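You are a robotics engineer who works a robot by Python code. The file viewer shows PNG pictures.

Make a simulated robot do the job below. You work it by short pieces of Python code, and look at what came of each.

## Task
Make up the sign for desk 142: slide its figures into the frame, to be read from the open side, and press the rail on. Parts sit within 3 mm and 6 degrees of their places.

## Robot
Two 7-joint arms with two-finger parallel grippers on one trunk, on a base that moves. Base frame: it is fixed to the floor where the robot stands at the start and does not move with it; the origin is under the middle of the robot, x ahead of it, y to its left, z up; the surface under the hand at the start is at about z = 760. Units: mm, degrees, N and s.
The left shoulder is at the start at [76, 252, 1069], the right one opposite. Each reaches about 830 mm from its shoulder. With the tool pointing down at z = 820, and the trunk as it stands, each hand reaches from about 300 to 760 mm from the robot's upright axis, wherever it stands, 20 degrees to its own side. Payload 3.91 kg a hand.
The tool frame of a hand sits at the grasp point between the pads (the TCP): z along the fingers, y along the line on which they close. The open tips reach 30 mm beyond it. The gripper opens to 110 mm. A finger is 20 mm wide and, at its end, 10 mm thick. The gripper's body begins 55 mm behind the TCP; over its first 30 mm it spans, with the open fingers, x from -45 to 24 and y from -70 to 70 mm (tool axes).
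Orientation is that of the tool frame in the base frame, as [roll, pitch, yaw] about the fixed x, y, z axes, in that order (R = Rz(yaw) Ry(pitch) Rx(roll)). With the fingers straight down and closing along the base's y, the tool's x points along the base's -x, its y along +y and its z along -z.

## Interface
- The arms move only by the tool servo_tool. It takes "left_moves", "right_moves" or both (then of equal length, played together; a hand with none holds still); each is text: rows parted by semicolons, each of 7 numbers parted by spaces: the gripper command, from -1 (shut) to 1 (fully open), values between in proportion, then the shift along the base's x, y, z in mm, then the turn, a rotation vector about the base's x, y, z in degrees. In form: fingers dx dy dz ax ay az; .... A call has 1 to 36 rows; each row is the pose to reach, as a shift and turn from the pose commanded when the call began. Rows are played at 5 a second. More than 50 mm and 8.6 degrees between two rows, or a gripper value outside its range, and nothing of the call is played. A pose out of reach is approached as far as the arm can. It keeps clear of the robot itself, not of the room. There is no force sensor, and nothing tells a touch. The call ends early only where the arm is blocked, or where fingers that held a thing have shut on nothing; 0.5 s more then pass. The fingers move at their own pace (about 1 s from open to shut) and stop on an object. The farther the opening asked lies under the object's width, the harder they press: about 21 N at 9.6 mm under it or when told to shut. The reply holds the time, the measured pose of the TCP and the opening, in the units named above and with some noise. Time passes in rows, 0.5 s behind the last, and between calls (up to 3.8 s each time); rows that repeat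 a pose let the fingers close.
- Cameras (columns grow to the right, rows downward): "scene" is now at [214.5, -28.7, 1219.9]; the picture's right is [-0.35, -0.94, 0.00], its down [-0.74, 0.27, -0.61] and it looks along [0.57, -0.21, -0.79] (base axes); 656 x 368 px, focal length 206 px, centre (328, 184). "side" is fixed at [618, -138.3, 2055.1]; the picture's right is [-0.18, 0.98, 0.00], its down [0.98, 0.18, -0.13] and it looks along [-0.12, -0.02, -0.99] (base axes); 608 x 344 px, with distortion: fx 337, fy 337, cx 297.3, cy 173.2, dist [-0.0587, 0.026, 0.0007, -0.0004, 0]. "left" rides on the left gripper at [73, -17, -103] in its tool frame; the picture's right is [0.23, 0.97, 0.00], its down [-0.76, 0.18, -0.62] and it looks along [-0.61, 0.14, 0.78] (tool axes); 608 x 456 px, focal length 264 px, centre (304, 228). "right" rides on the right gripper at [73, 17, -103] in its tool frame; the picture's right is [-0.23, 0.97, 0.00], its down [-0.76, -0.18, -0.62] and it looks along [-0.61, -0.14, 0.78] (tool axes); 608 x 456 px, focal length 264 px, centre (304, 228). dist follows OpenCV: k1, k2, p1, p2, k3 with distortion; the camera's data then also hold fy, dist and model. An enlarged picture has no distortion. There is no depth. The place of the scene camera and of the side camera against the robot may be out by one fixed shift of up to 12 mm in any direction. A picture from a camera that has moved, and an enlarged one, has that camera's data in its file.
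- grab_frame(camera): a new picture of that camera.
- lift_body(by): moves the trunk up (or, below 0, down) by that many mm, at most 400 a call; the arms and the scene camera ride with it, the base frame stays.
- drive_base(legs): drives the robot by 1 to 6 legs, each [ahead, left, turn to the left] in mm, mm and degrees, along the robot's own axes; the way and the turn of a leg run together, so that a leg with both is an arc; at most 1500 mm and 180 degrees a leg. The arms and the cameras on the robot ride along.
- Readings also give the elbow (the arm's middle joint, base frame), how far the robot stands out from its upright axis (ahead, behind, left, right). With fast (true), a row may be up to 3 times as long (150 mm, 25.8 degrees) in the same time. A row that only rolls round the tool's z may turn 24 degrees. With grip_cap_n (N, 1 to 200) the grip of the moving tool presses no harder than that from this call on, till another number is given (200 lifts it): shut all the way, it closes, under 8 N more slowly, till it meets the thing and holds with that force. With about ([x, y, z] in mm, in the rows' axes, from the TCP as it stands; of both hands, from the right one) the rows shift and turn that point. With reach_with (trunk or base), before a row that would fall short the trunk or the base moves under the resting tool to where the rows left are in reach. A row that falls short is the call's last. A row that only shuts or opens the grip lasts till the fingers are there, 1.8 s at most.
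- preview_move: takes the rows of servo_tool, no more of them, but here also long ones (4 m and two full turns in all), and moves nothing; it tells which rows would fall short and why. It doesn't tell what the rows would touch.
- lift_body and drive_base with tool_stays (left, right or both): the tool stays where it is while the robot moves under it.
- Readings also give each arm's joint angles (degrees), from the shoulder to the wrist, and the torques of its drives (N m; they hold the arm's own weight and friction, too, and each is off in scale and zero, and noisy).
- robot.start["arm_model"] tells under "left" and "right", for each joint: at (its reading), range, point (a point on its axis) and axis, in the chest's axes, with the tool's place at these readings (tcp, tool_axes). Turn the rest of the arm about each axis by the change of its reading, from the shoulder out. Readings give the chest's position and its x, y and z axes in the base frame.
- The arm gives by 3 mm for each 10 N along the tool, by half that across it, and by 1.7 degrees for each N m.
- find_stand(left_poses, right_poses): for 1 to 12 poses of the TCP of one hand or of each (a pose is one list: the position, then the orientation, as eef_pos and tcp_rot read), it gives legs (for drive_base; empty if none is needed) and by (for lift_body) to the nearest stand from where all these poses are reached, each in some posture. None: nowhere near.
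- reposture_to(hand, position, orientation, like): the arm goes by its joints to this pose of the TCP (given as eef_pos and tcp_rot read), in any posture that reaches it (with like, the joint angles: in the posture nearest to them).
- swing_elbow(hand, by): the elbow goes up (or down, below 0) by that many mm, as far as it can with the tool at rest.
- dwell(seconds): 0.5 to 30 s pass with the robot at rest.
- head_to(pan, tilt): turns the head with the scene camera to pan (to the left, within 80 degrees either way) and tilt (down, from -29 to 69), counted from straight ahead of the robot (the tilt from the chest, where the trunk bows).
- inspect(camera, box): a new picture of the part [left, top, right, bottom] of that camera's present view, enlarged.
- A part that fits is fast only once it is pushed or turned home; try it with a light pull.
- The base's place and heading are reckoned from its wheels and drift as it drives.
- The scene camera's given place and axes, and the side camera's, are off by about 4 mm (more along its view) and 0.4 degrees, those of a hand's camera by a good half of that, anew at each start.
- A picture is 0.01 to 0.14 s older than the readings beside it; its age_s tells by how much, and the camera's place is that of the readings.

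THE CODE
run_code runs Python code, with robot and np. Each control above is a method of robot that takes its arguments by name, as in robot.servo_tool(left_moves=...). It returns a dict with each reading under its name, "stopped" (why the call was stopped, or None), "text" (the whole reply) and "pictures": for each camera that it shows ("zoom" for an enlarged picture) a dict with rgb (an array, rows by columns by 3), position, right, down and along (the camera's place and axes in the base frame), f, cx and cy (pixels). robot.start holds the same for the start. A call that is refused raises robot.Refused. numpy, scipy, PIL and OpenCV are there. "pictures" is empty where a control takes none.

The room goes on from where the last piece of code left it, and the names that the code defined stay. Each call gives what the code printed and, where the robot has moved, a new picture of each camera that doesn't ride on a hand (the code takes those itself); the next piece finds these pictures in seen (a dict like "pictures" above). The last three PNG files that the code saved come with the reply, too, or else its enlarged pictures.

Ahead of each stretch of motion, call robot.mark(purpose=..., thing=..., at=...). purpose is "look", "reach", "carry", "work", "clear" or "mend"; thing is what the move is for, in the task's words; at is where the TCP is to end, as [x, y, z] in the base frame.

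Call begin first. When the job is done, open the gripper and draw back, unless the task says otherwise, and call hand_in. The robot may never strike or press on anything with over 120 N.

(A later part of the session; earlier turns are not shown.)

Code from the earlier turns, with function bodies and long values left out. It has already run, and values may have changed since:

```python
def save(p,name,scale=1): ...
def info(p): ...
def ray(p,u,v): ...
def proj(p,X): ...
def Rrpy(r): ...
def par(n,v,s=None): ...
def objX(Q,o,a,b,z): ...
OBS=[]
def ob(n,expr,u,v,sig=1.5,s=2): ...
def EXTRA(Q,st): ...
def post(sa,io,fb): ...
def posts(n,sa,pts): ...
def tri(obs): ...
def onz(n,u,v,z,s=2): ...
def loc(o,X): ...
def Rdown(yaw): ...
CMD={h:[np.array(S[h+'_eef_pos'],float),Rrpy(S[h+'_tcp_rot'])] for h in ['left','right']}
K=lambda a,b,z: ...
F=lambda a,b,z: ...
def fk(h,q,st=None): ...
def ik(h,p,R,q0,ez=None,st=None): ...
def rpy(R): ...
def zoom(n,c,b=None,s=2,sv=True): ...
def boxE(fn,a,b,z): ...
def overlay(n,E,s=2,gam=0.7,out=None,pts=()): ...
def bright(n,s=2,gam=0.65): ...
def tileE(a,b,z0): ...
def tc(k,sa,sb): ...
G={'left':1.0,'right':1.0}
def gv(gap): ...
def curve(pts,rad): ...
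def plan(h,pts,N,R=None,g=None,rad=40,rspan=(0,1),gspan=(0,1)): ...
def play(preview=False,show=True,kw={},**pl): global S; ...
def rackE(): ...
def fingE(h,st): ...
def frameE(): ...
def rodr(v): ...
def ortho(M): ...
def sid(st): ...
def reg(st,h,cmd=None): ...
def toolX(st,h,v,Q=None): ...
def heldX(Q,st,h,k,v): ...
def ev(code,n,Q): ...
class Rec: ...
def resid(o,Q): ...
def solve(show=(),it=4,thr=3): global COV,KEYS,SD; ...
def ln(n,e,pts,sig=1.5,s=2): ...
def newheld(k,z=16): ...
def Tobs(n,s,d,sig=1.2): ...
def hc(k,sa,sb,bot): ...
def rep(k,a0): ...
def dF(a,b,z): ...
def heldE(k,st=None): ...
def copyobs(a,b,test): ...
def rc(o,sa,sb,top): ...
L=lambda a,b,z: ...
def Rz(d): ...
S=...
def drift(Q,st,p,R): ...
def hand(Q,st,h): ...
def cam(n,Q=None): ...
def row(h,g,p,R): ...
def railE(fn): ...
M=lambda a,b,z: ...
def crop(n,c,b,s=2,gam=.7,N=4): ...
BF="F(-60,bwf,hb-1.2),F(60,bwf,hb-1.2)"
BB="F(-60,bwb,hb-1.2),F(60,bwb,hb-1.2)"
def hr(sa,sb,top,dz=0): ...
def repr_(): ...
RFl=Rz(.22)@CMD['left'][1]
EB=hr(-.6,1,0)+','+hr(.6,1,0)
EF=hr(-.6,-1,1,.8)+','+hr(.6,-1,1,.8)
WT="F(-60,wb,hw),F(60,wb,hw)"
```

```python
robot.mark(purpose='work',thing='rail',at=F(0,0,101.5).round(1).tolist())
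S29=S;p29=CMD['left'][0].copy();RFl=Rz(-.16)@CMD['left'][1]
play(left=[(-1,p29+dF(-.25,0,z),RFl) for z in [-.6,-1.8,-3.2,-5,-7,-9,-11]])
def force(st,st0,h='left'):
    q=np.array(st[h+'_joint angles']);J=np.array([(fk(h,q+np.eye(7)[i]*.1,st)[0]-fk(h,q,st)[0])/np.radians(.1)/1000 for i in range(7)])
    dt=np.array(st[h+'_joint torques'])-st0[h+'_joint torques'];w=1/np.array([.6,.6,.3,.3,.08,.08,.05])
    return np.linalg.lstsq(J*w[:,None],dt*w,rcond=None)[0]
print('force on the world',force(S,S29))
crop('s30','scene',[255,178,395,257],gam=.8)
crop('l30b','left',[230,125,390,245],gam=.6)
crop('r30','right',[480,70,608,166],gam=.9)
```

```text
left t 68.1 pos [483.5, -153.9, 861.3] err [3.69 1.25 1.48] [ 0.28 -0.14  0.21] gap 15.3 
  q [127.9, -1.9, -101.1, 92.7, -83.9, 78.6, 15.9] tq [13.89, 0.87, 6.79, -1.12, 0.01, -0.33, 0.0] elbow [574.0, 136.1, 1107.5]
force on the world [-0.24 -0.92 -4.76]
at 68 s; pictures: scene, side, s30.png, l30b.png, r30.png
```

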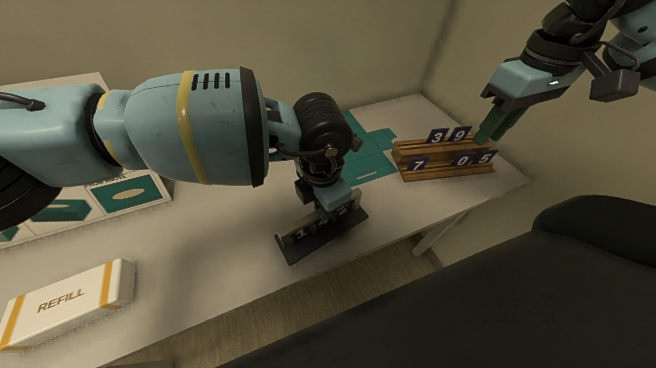

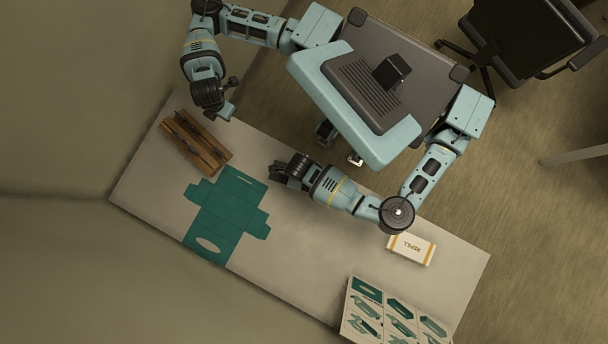

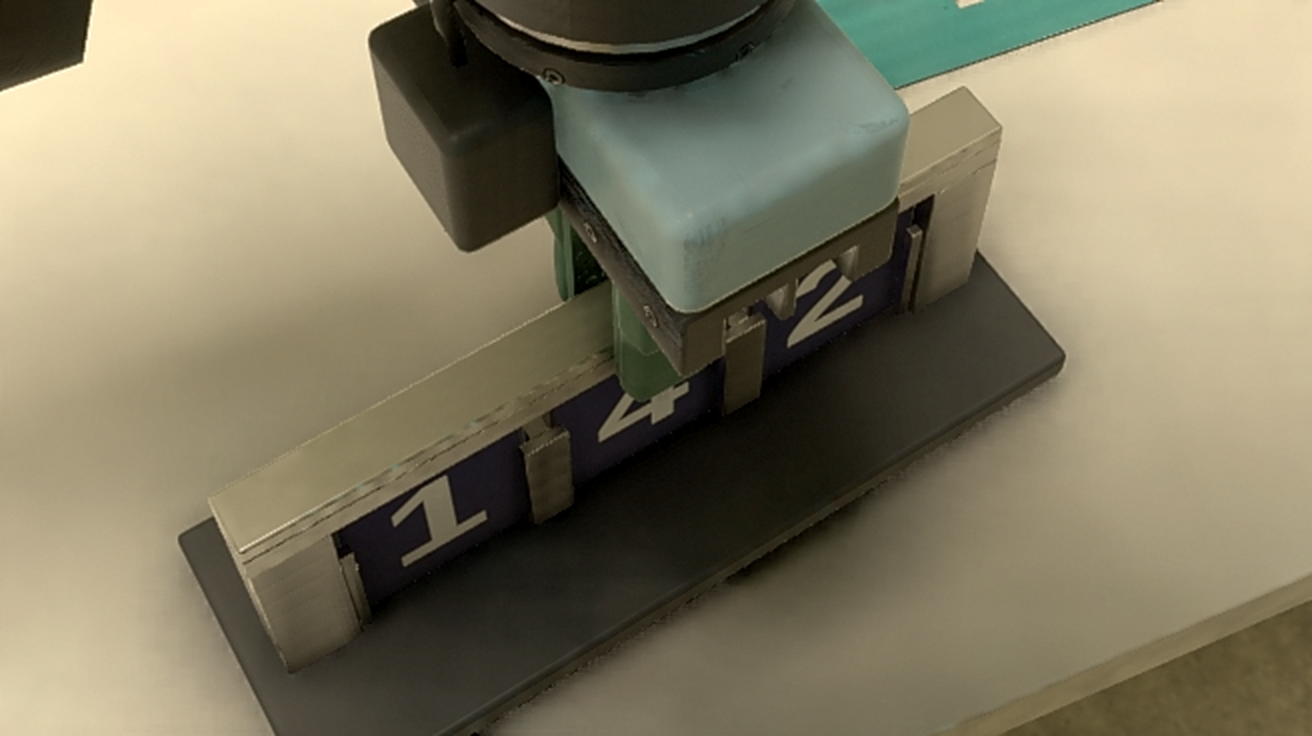

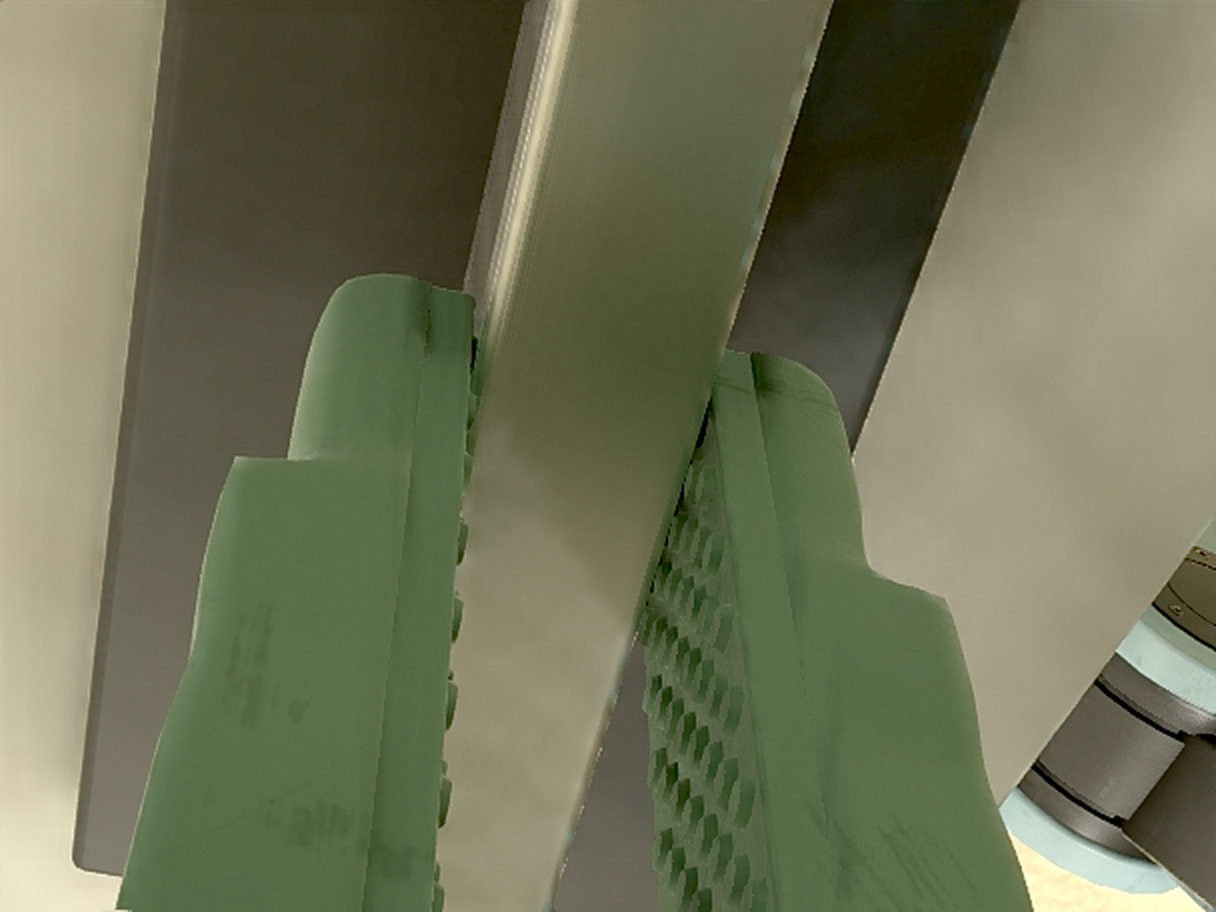

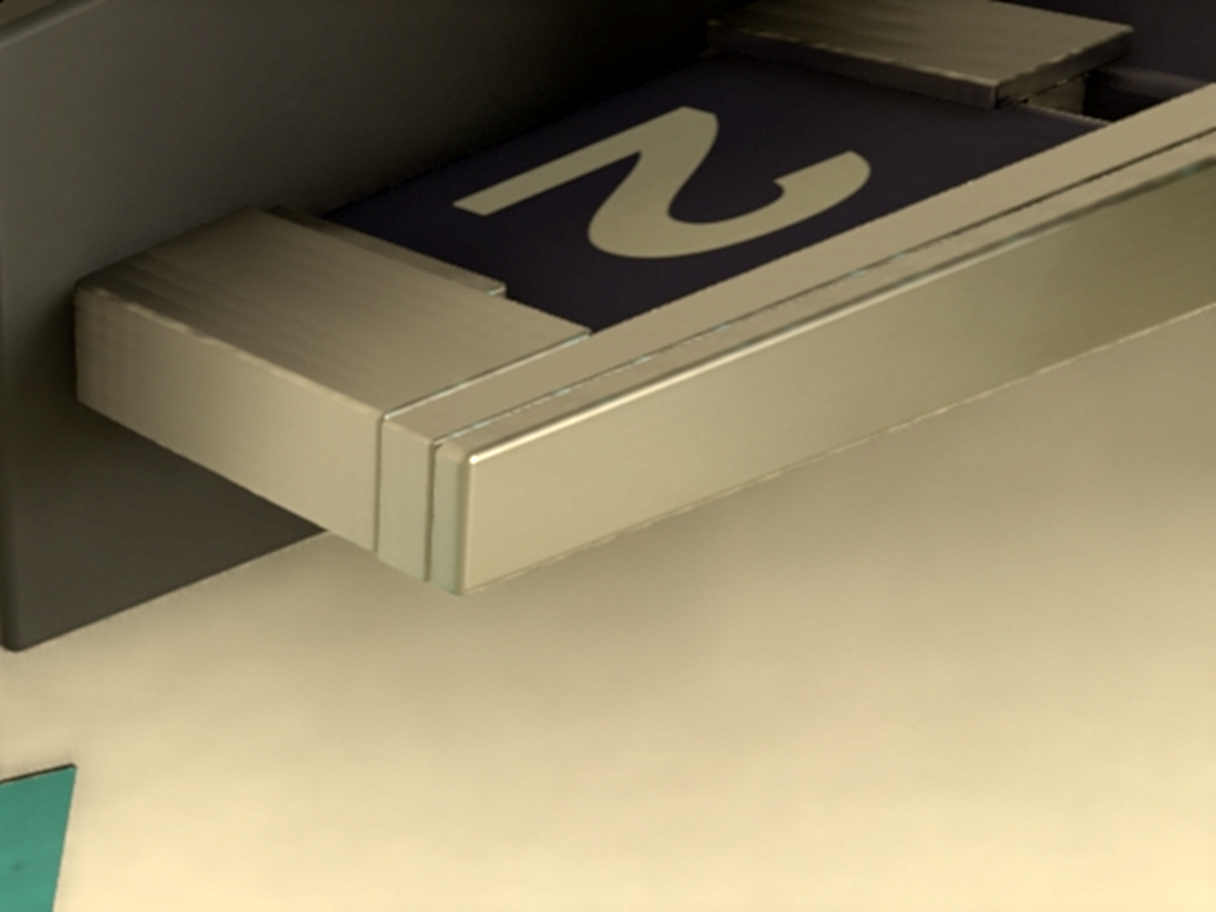

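```python
play(left=[(-1,p29+dF(-.25,0,z),RFl) for z in [-13,-15.5,-17.5,-18.5,-18.5]])
print('force on the world',force(S,S29))
crop('s31','scene',[255,178,395,257],gam=.8)
crop('l31b','left',[230,125,390,245],gam=.6)
crop('r31','right',[480,70,608,166],gam=.9)
```

```text
left t 69.1 pos [483.3, -154.5, 861.1] err [3.49 0.65 8.78] [ 0.2  -0.03  0.31] gap 15.3 
  q [127.7, -1.9, -101.2, 92.5, -84.0, 78.5, 15.8] tq [10.11, -0.65, 2.55, -0.35, -0.25, -0.68, 0.12] elbow [575.4, 133.9, 1108.7]
force on the world [ -0.08  -3.02 -18.62]
at 69 s; pictures: scene, side, s31.png, l31b.png, r31.png
```

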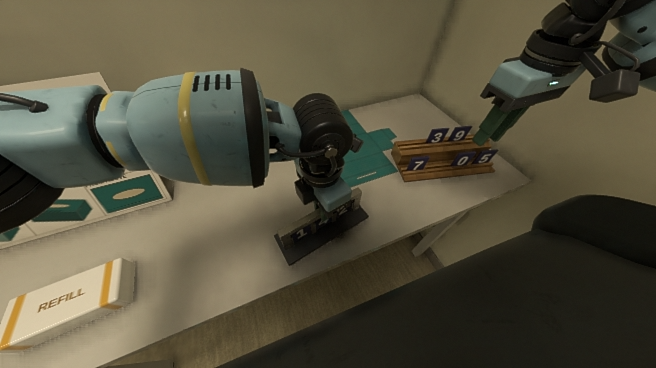

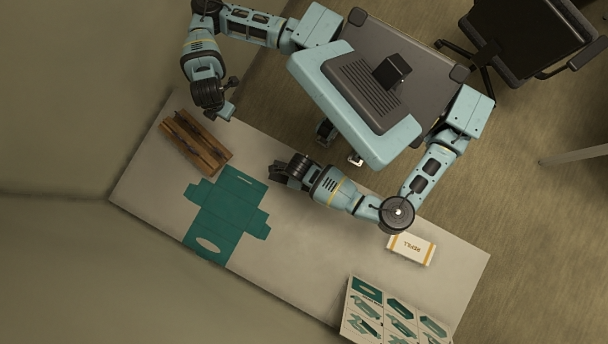

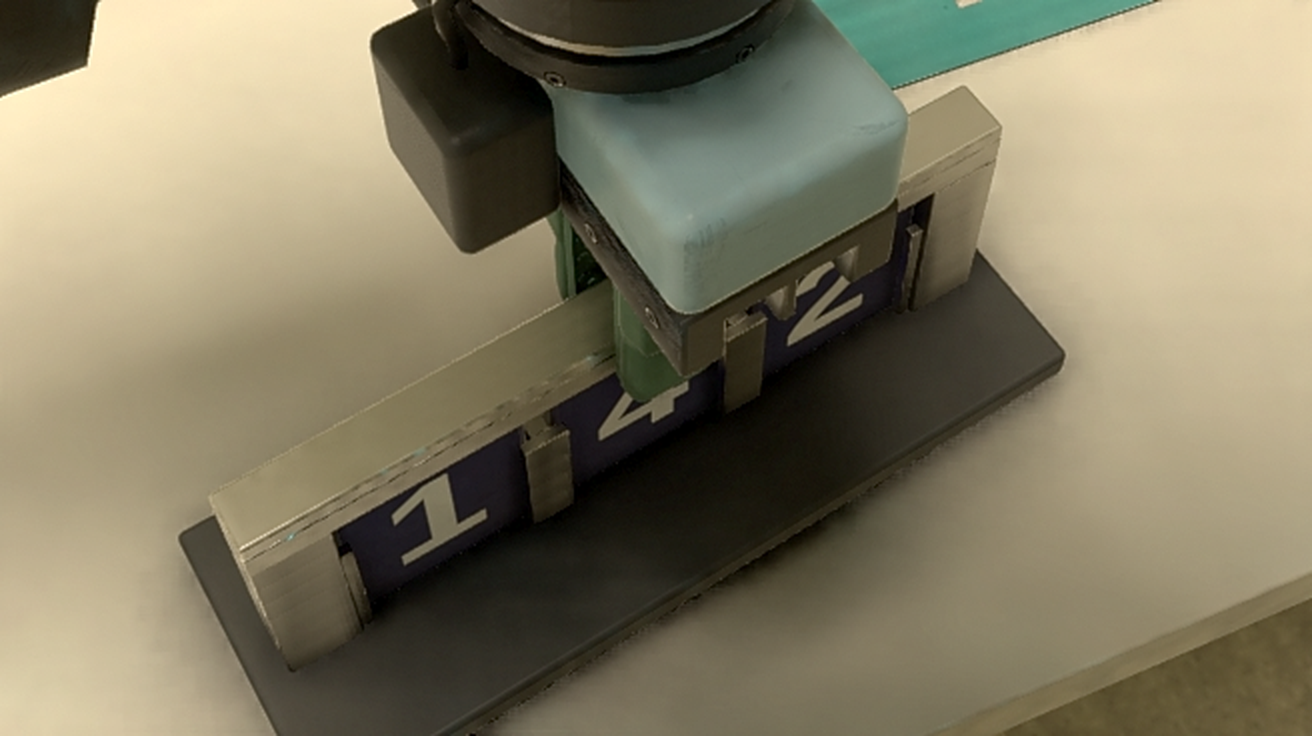

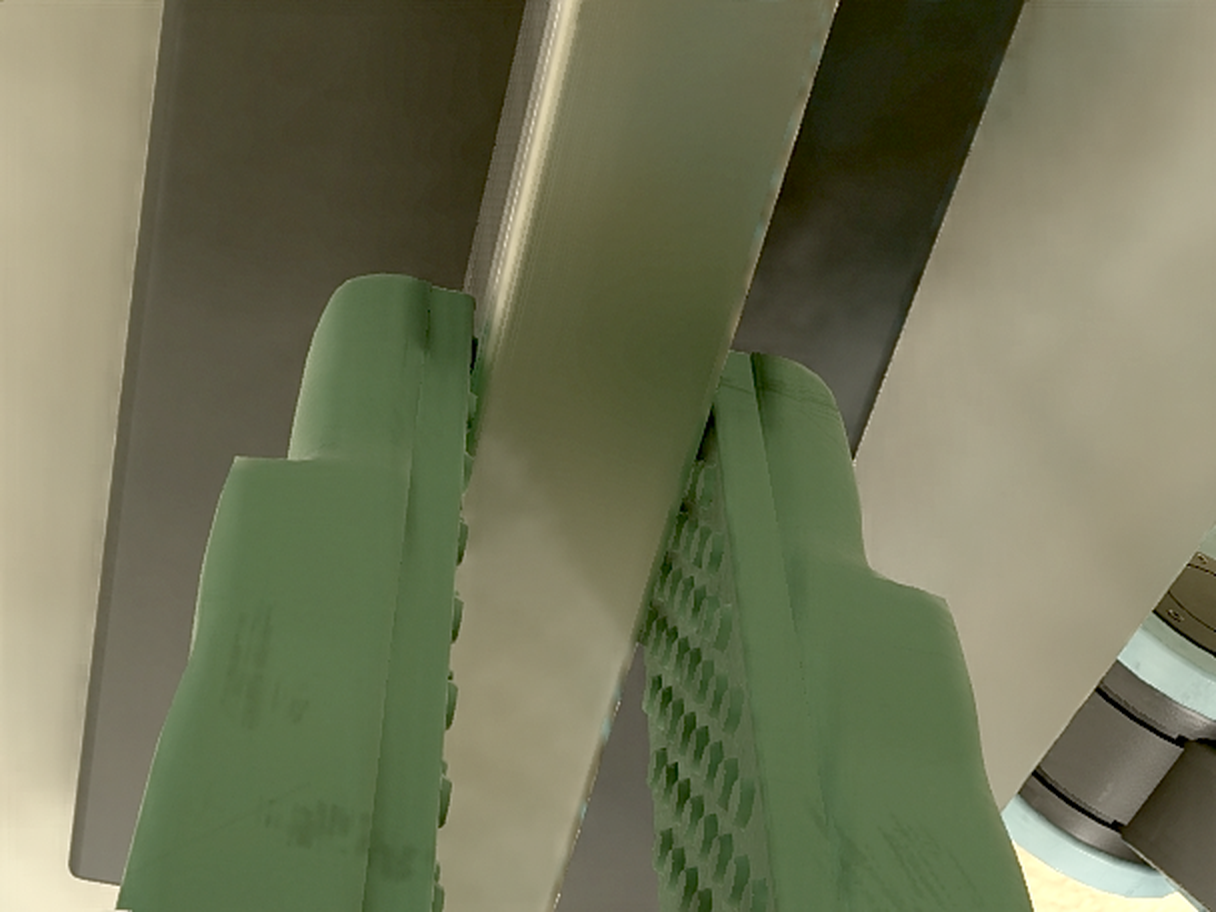

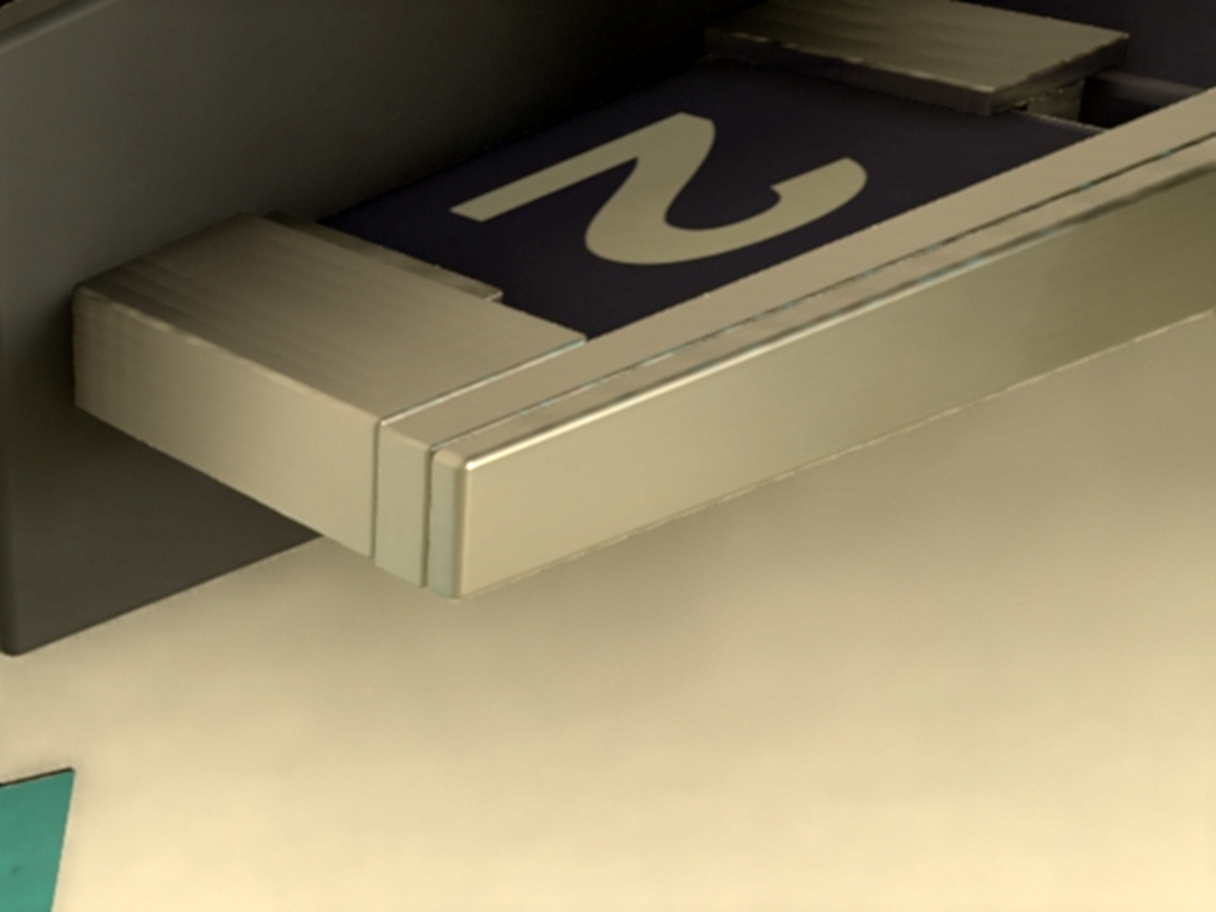

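```python
play(left=[(-1,p29+dF(-.25,0,z),RFl) for z in [-15.5,-11.5,-8.5,-7]])
print('force on the world',force(S,S29))
crop('s32','scene',[255,178,395,257],gam=.8)
crop('s32L','scene',[252,216,322,255],gam=.9)
crop('r32','right',[480,70,608,166],gam=.9)
```

```text
left t 70.2 pos [483.3, -154.6, 860.9] err [ 3.49  0.55 -2.92] [ 0.2  -0.03  0.31] gap 15.3 
  q [127.8, -1.8, -101.1, 92.8, -84.0, 78.5, 16.0] tq [17.67, 1.67, 9.9, -1.2, 0.09, 0.26, 0.01] elbow [577.0, 134.6, 1110.7]
force on the world [0.38 2.07 6.78]
at 70 s; pictures: scene, side, s32.png, s32L.png, r32.png
```

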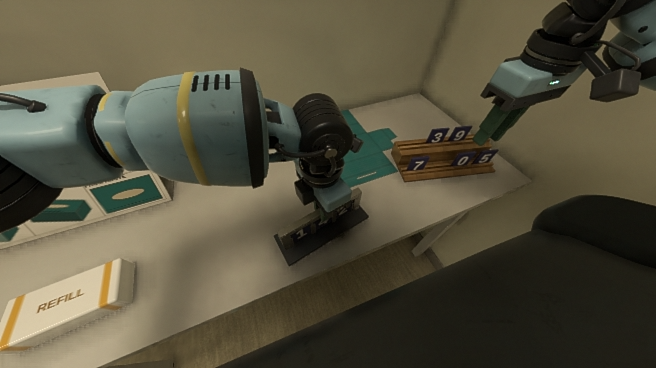

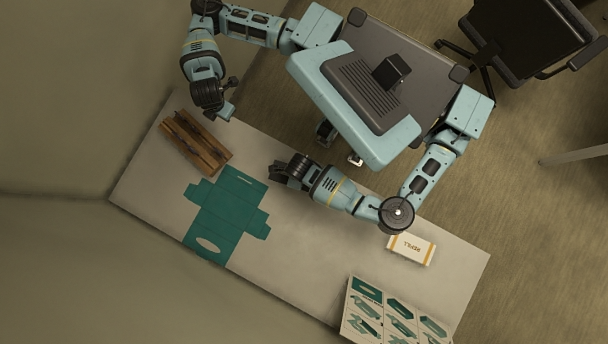

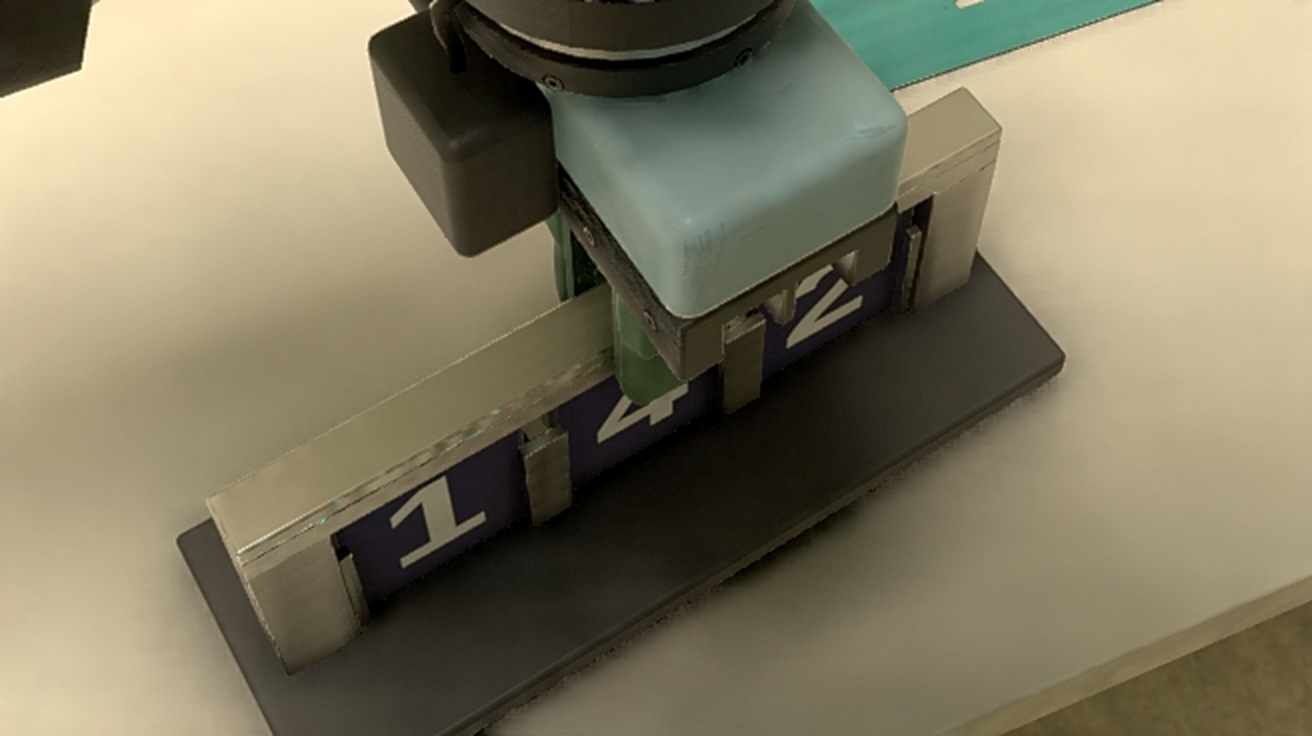

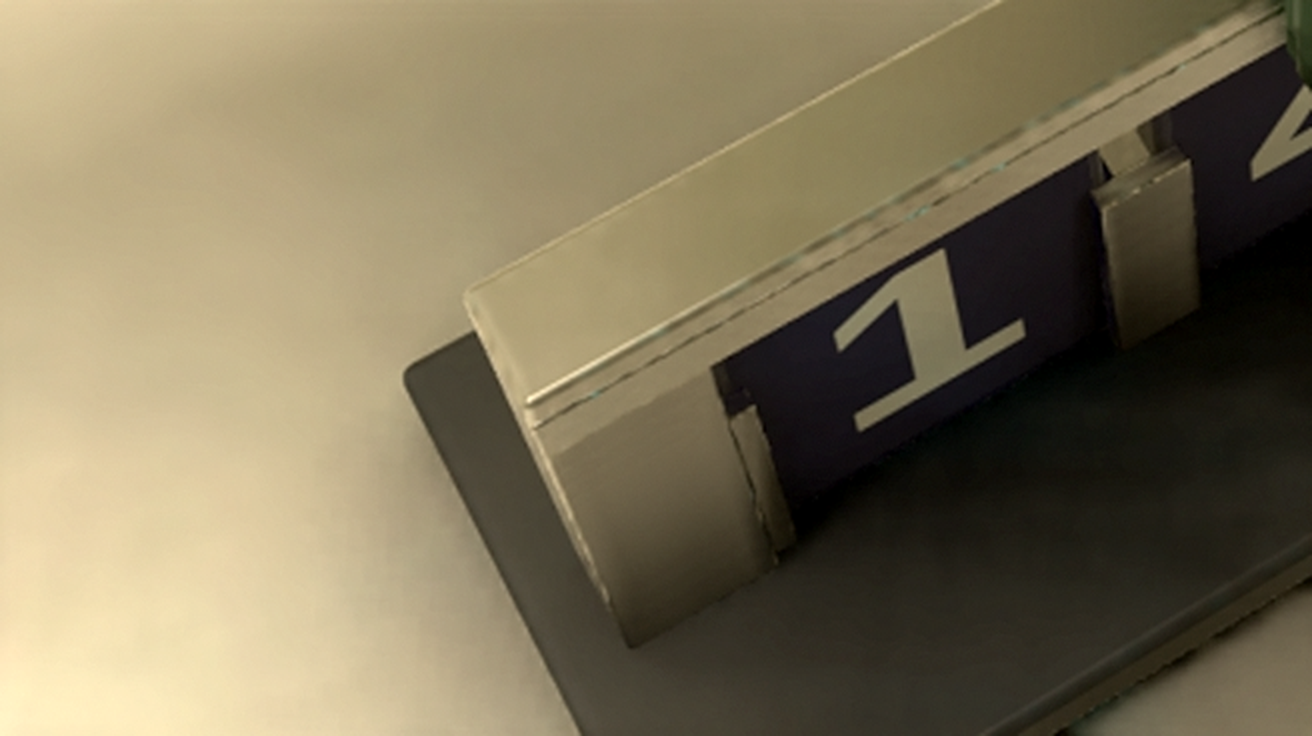

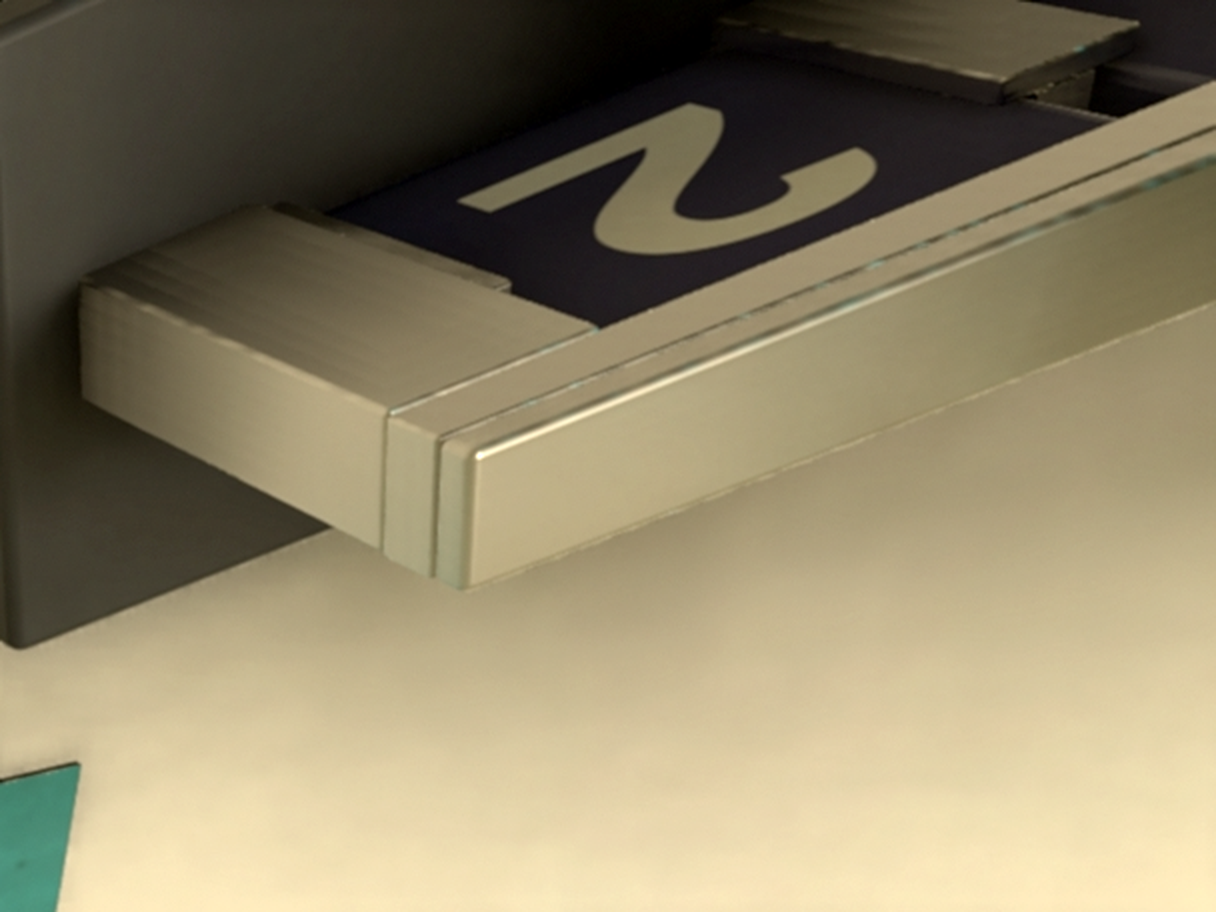

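```python
pn=p29+dF(-.25,0,-9.8);pe=F(110,0,240)
robot.mark(purpose='clear',thing='rail',at=pe.round(1).tolist())
play(left=[(-1,pn,RFl),(gv(36),pn,RFl)])
pl=plan('left',[pn+[0,0,90],pe],10,g=1,rad=55,gspan=(0,.7))
pr=[(g,CMD['right'][0],CMD['right'][1]) for g in np.linspace(G['right'],1,8)[1:]]
play(left=pl,right=pr)
crop('s33','scene',[255,185,395,264],gam=.8)
crop('d33','side',[255,150,345,201],gam=.8)
crop('s34','scene',[380,120,510,193],gam=.8)
```

```text
left t 70.8 pos [484.6, -154.4, 860.5] err [ 4.79  0.75 -0.52] [ 0.2  -0.03  0.31] gap 35.6 
  q [127.7, -1.7, -101.1, 92.8, -84.1, 78.6, 15.9] tq [16.01, 0.82, 7.77, -1.05, 0.16, 0.0, 0.01] elbow [573.6, 135.1, 1109.4]
left t 73.3 pos [501.0, -43.9, 998.4] err [ 5.83  3.28 -0.69] [ 0.11  0.09 -0.09] gap 110.4 
  q [139.8, 17.9, -89.5, 111.0, -71.2, 89.5, 15.2] tq [14.97, 1.07, 7.38, -2.03, 0.14, 0.04, 0.05] elbow [594.9, 249.0, 1183.3]
right t 73.3 pos [346.7, -432.7, 999.3] err [ 4.39  2.28 -0.67] [ 0.08 -0.09  0.14] gap 109.6 
  q [120.2, 81.3, -67.5, 122.5, -78.2, 108.0, -137.1] tq [11.73, -0.4, 10.08, -1.29, 0.02, 0.02, -0.04] elbow [69.2, -521.1, 1088.3]
at 73 s; pictures: scene, side, s33.png, d33.png, s34.png
```

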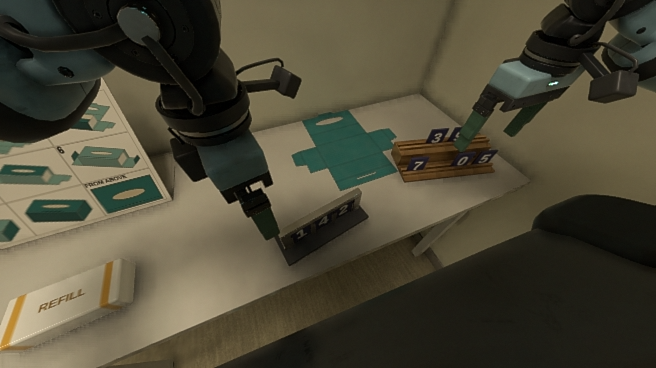

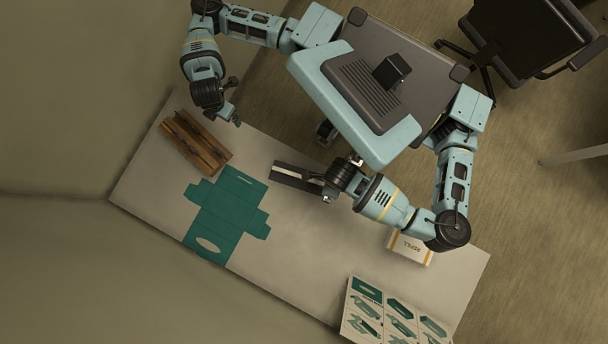

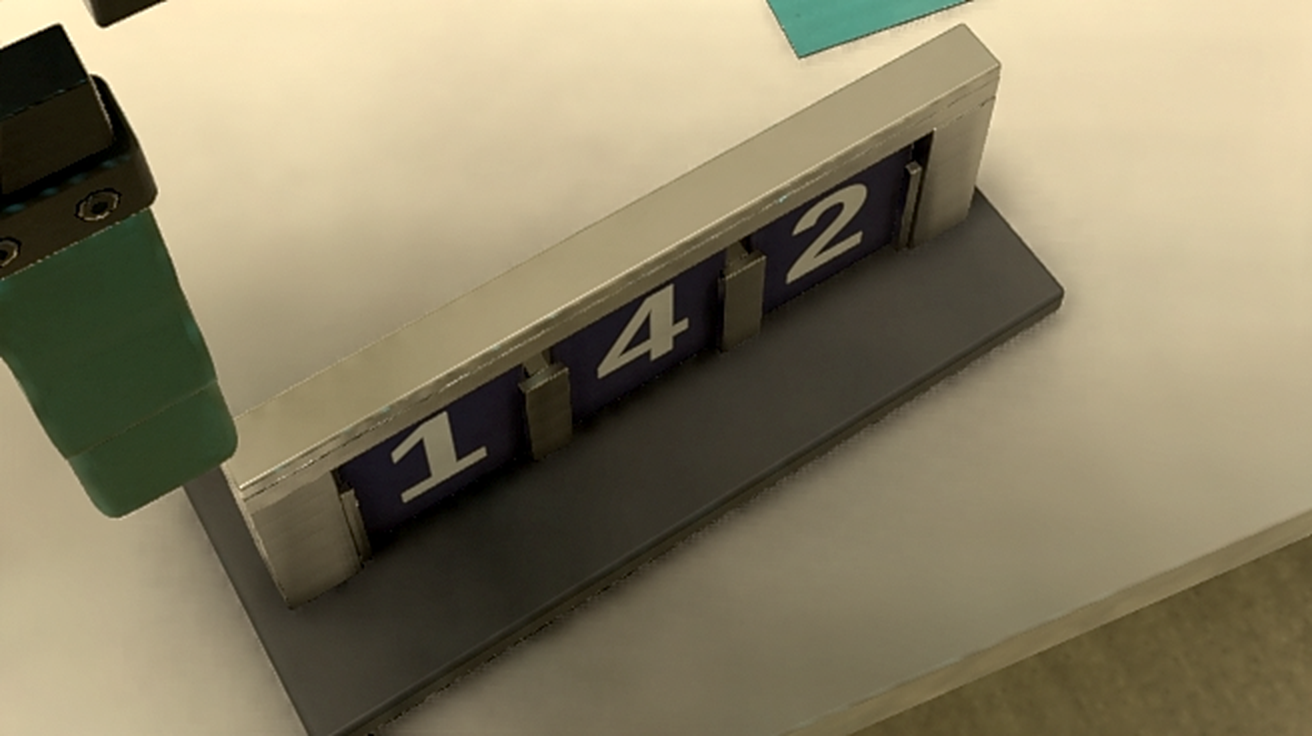

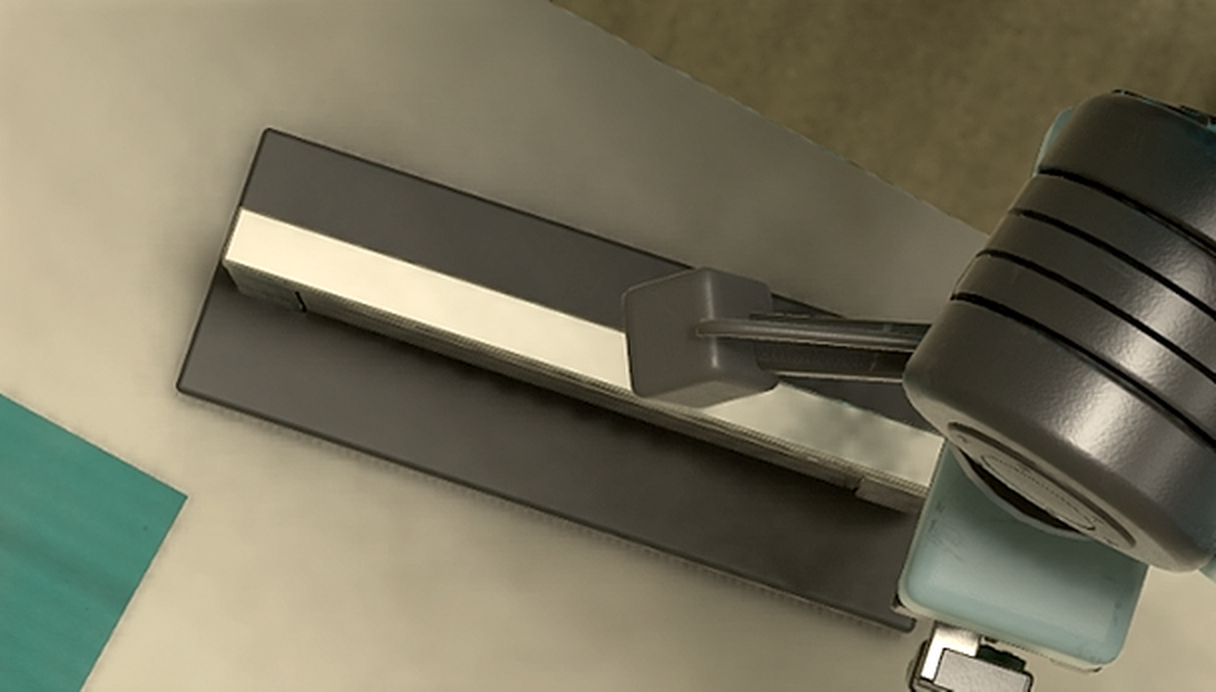

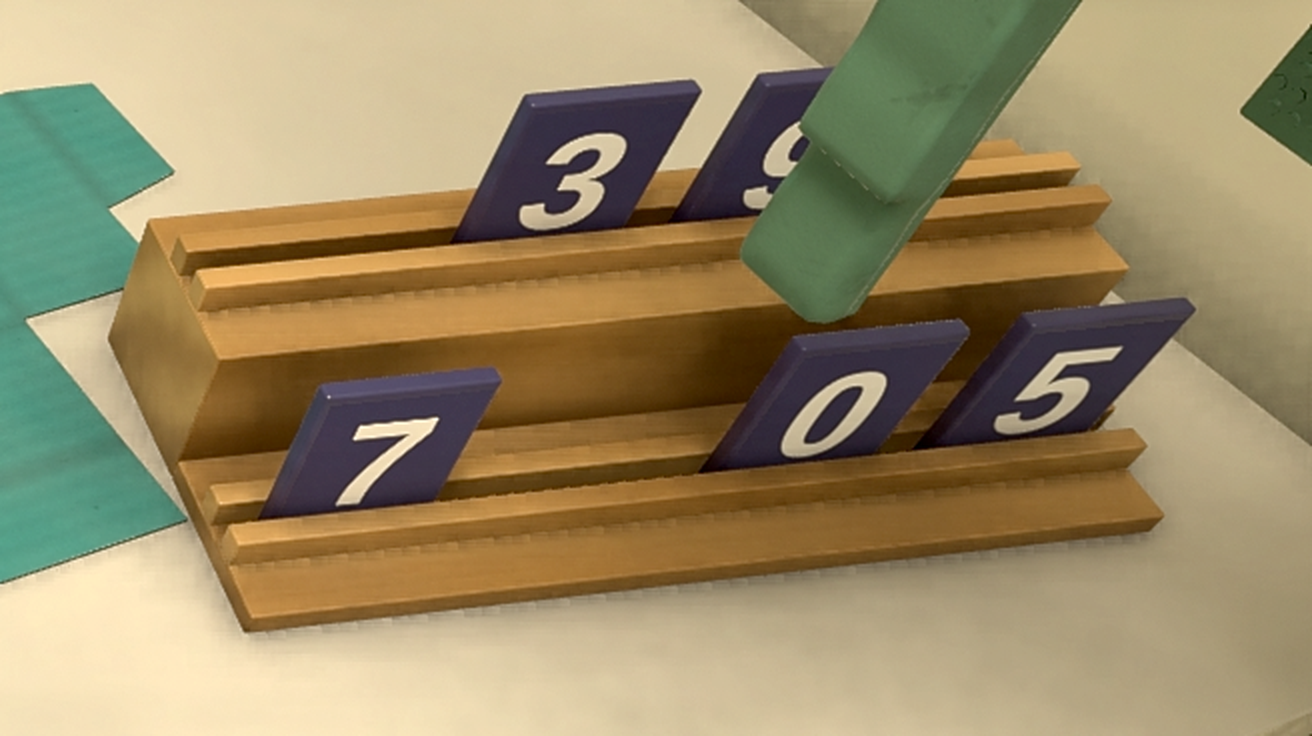

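Request:
hand_in()

```text
Handed in.
```

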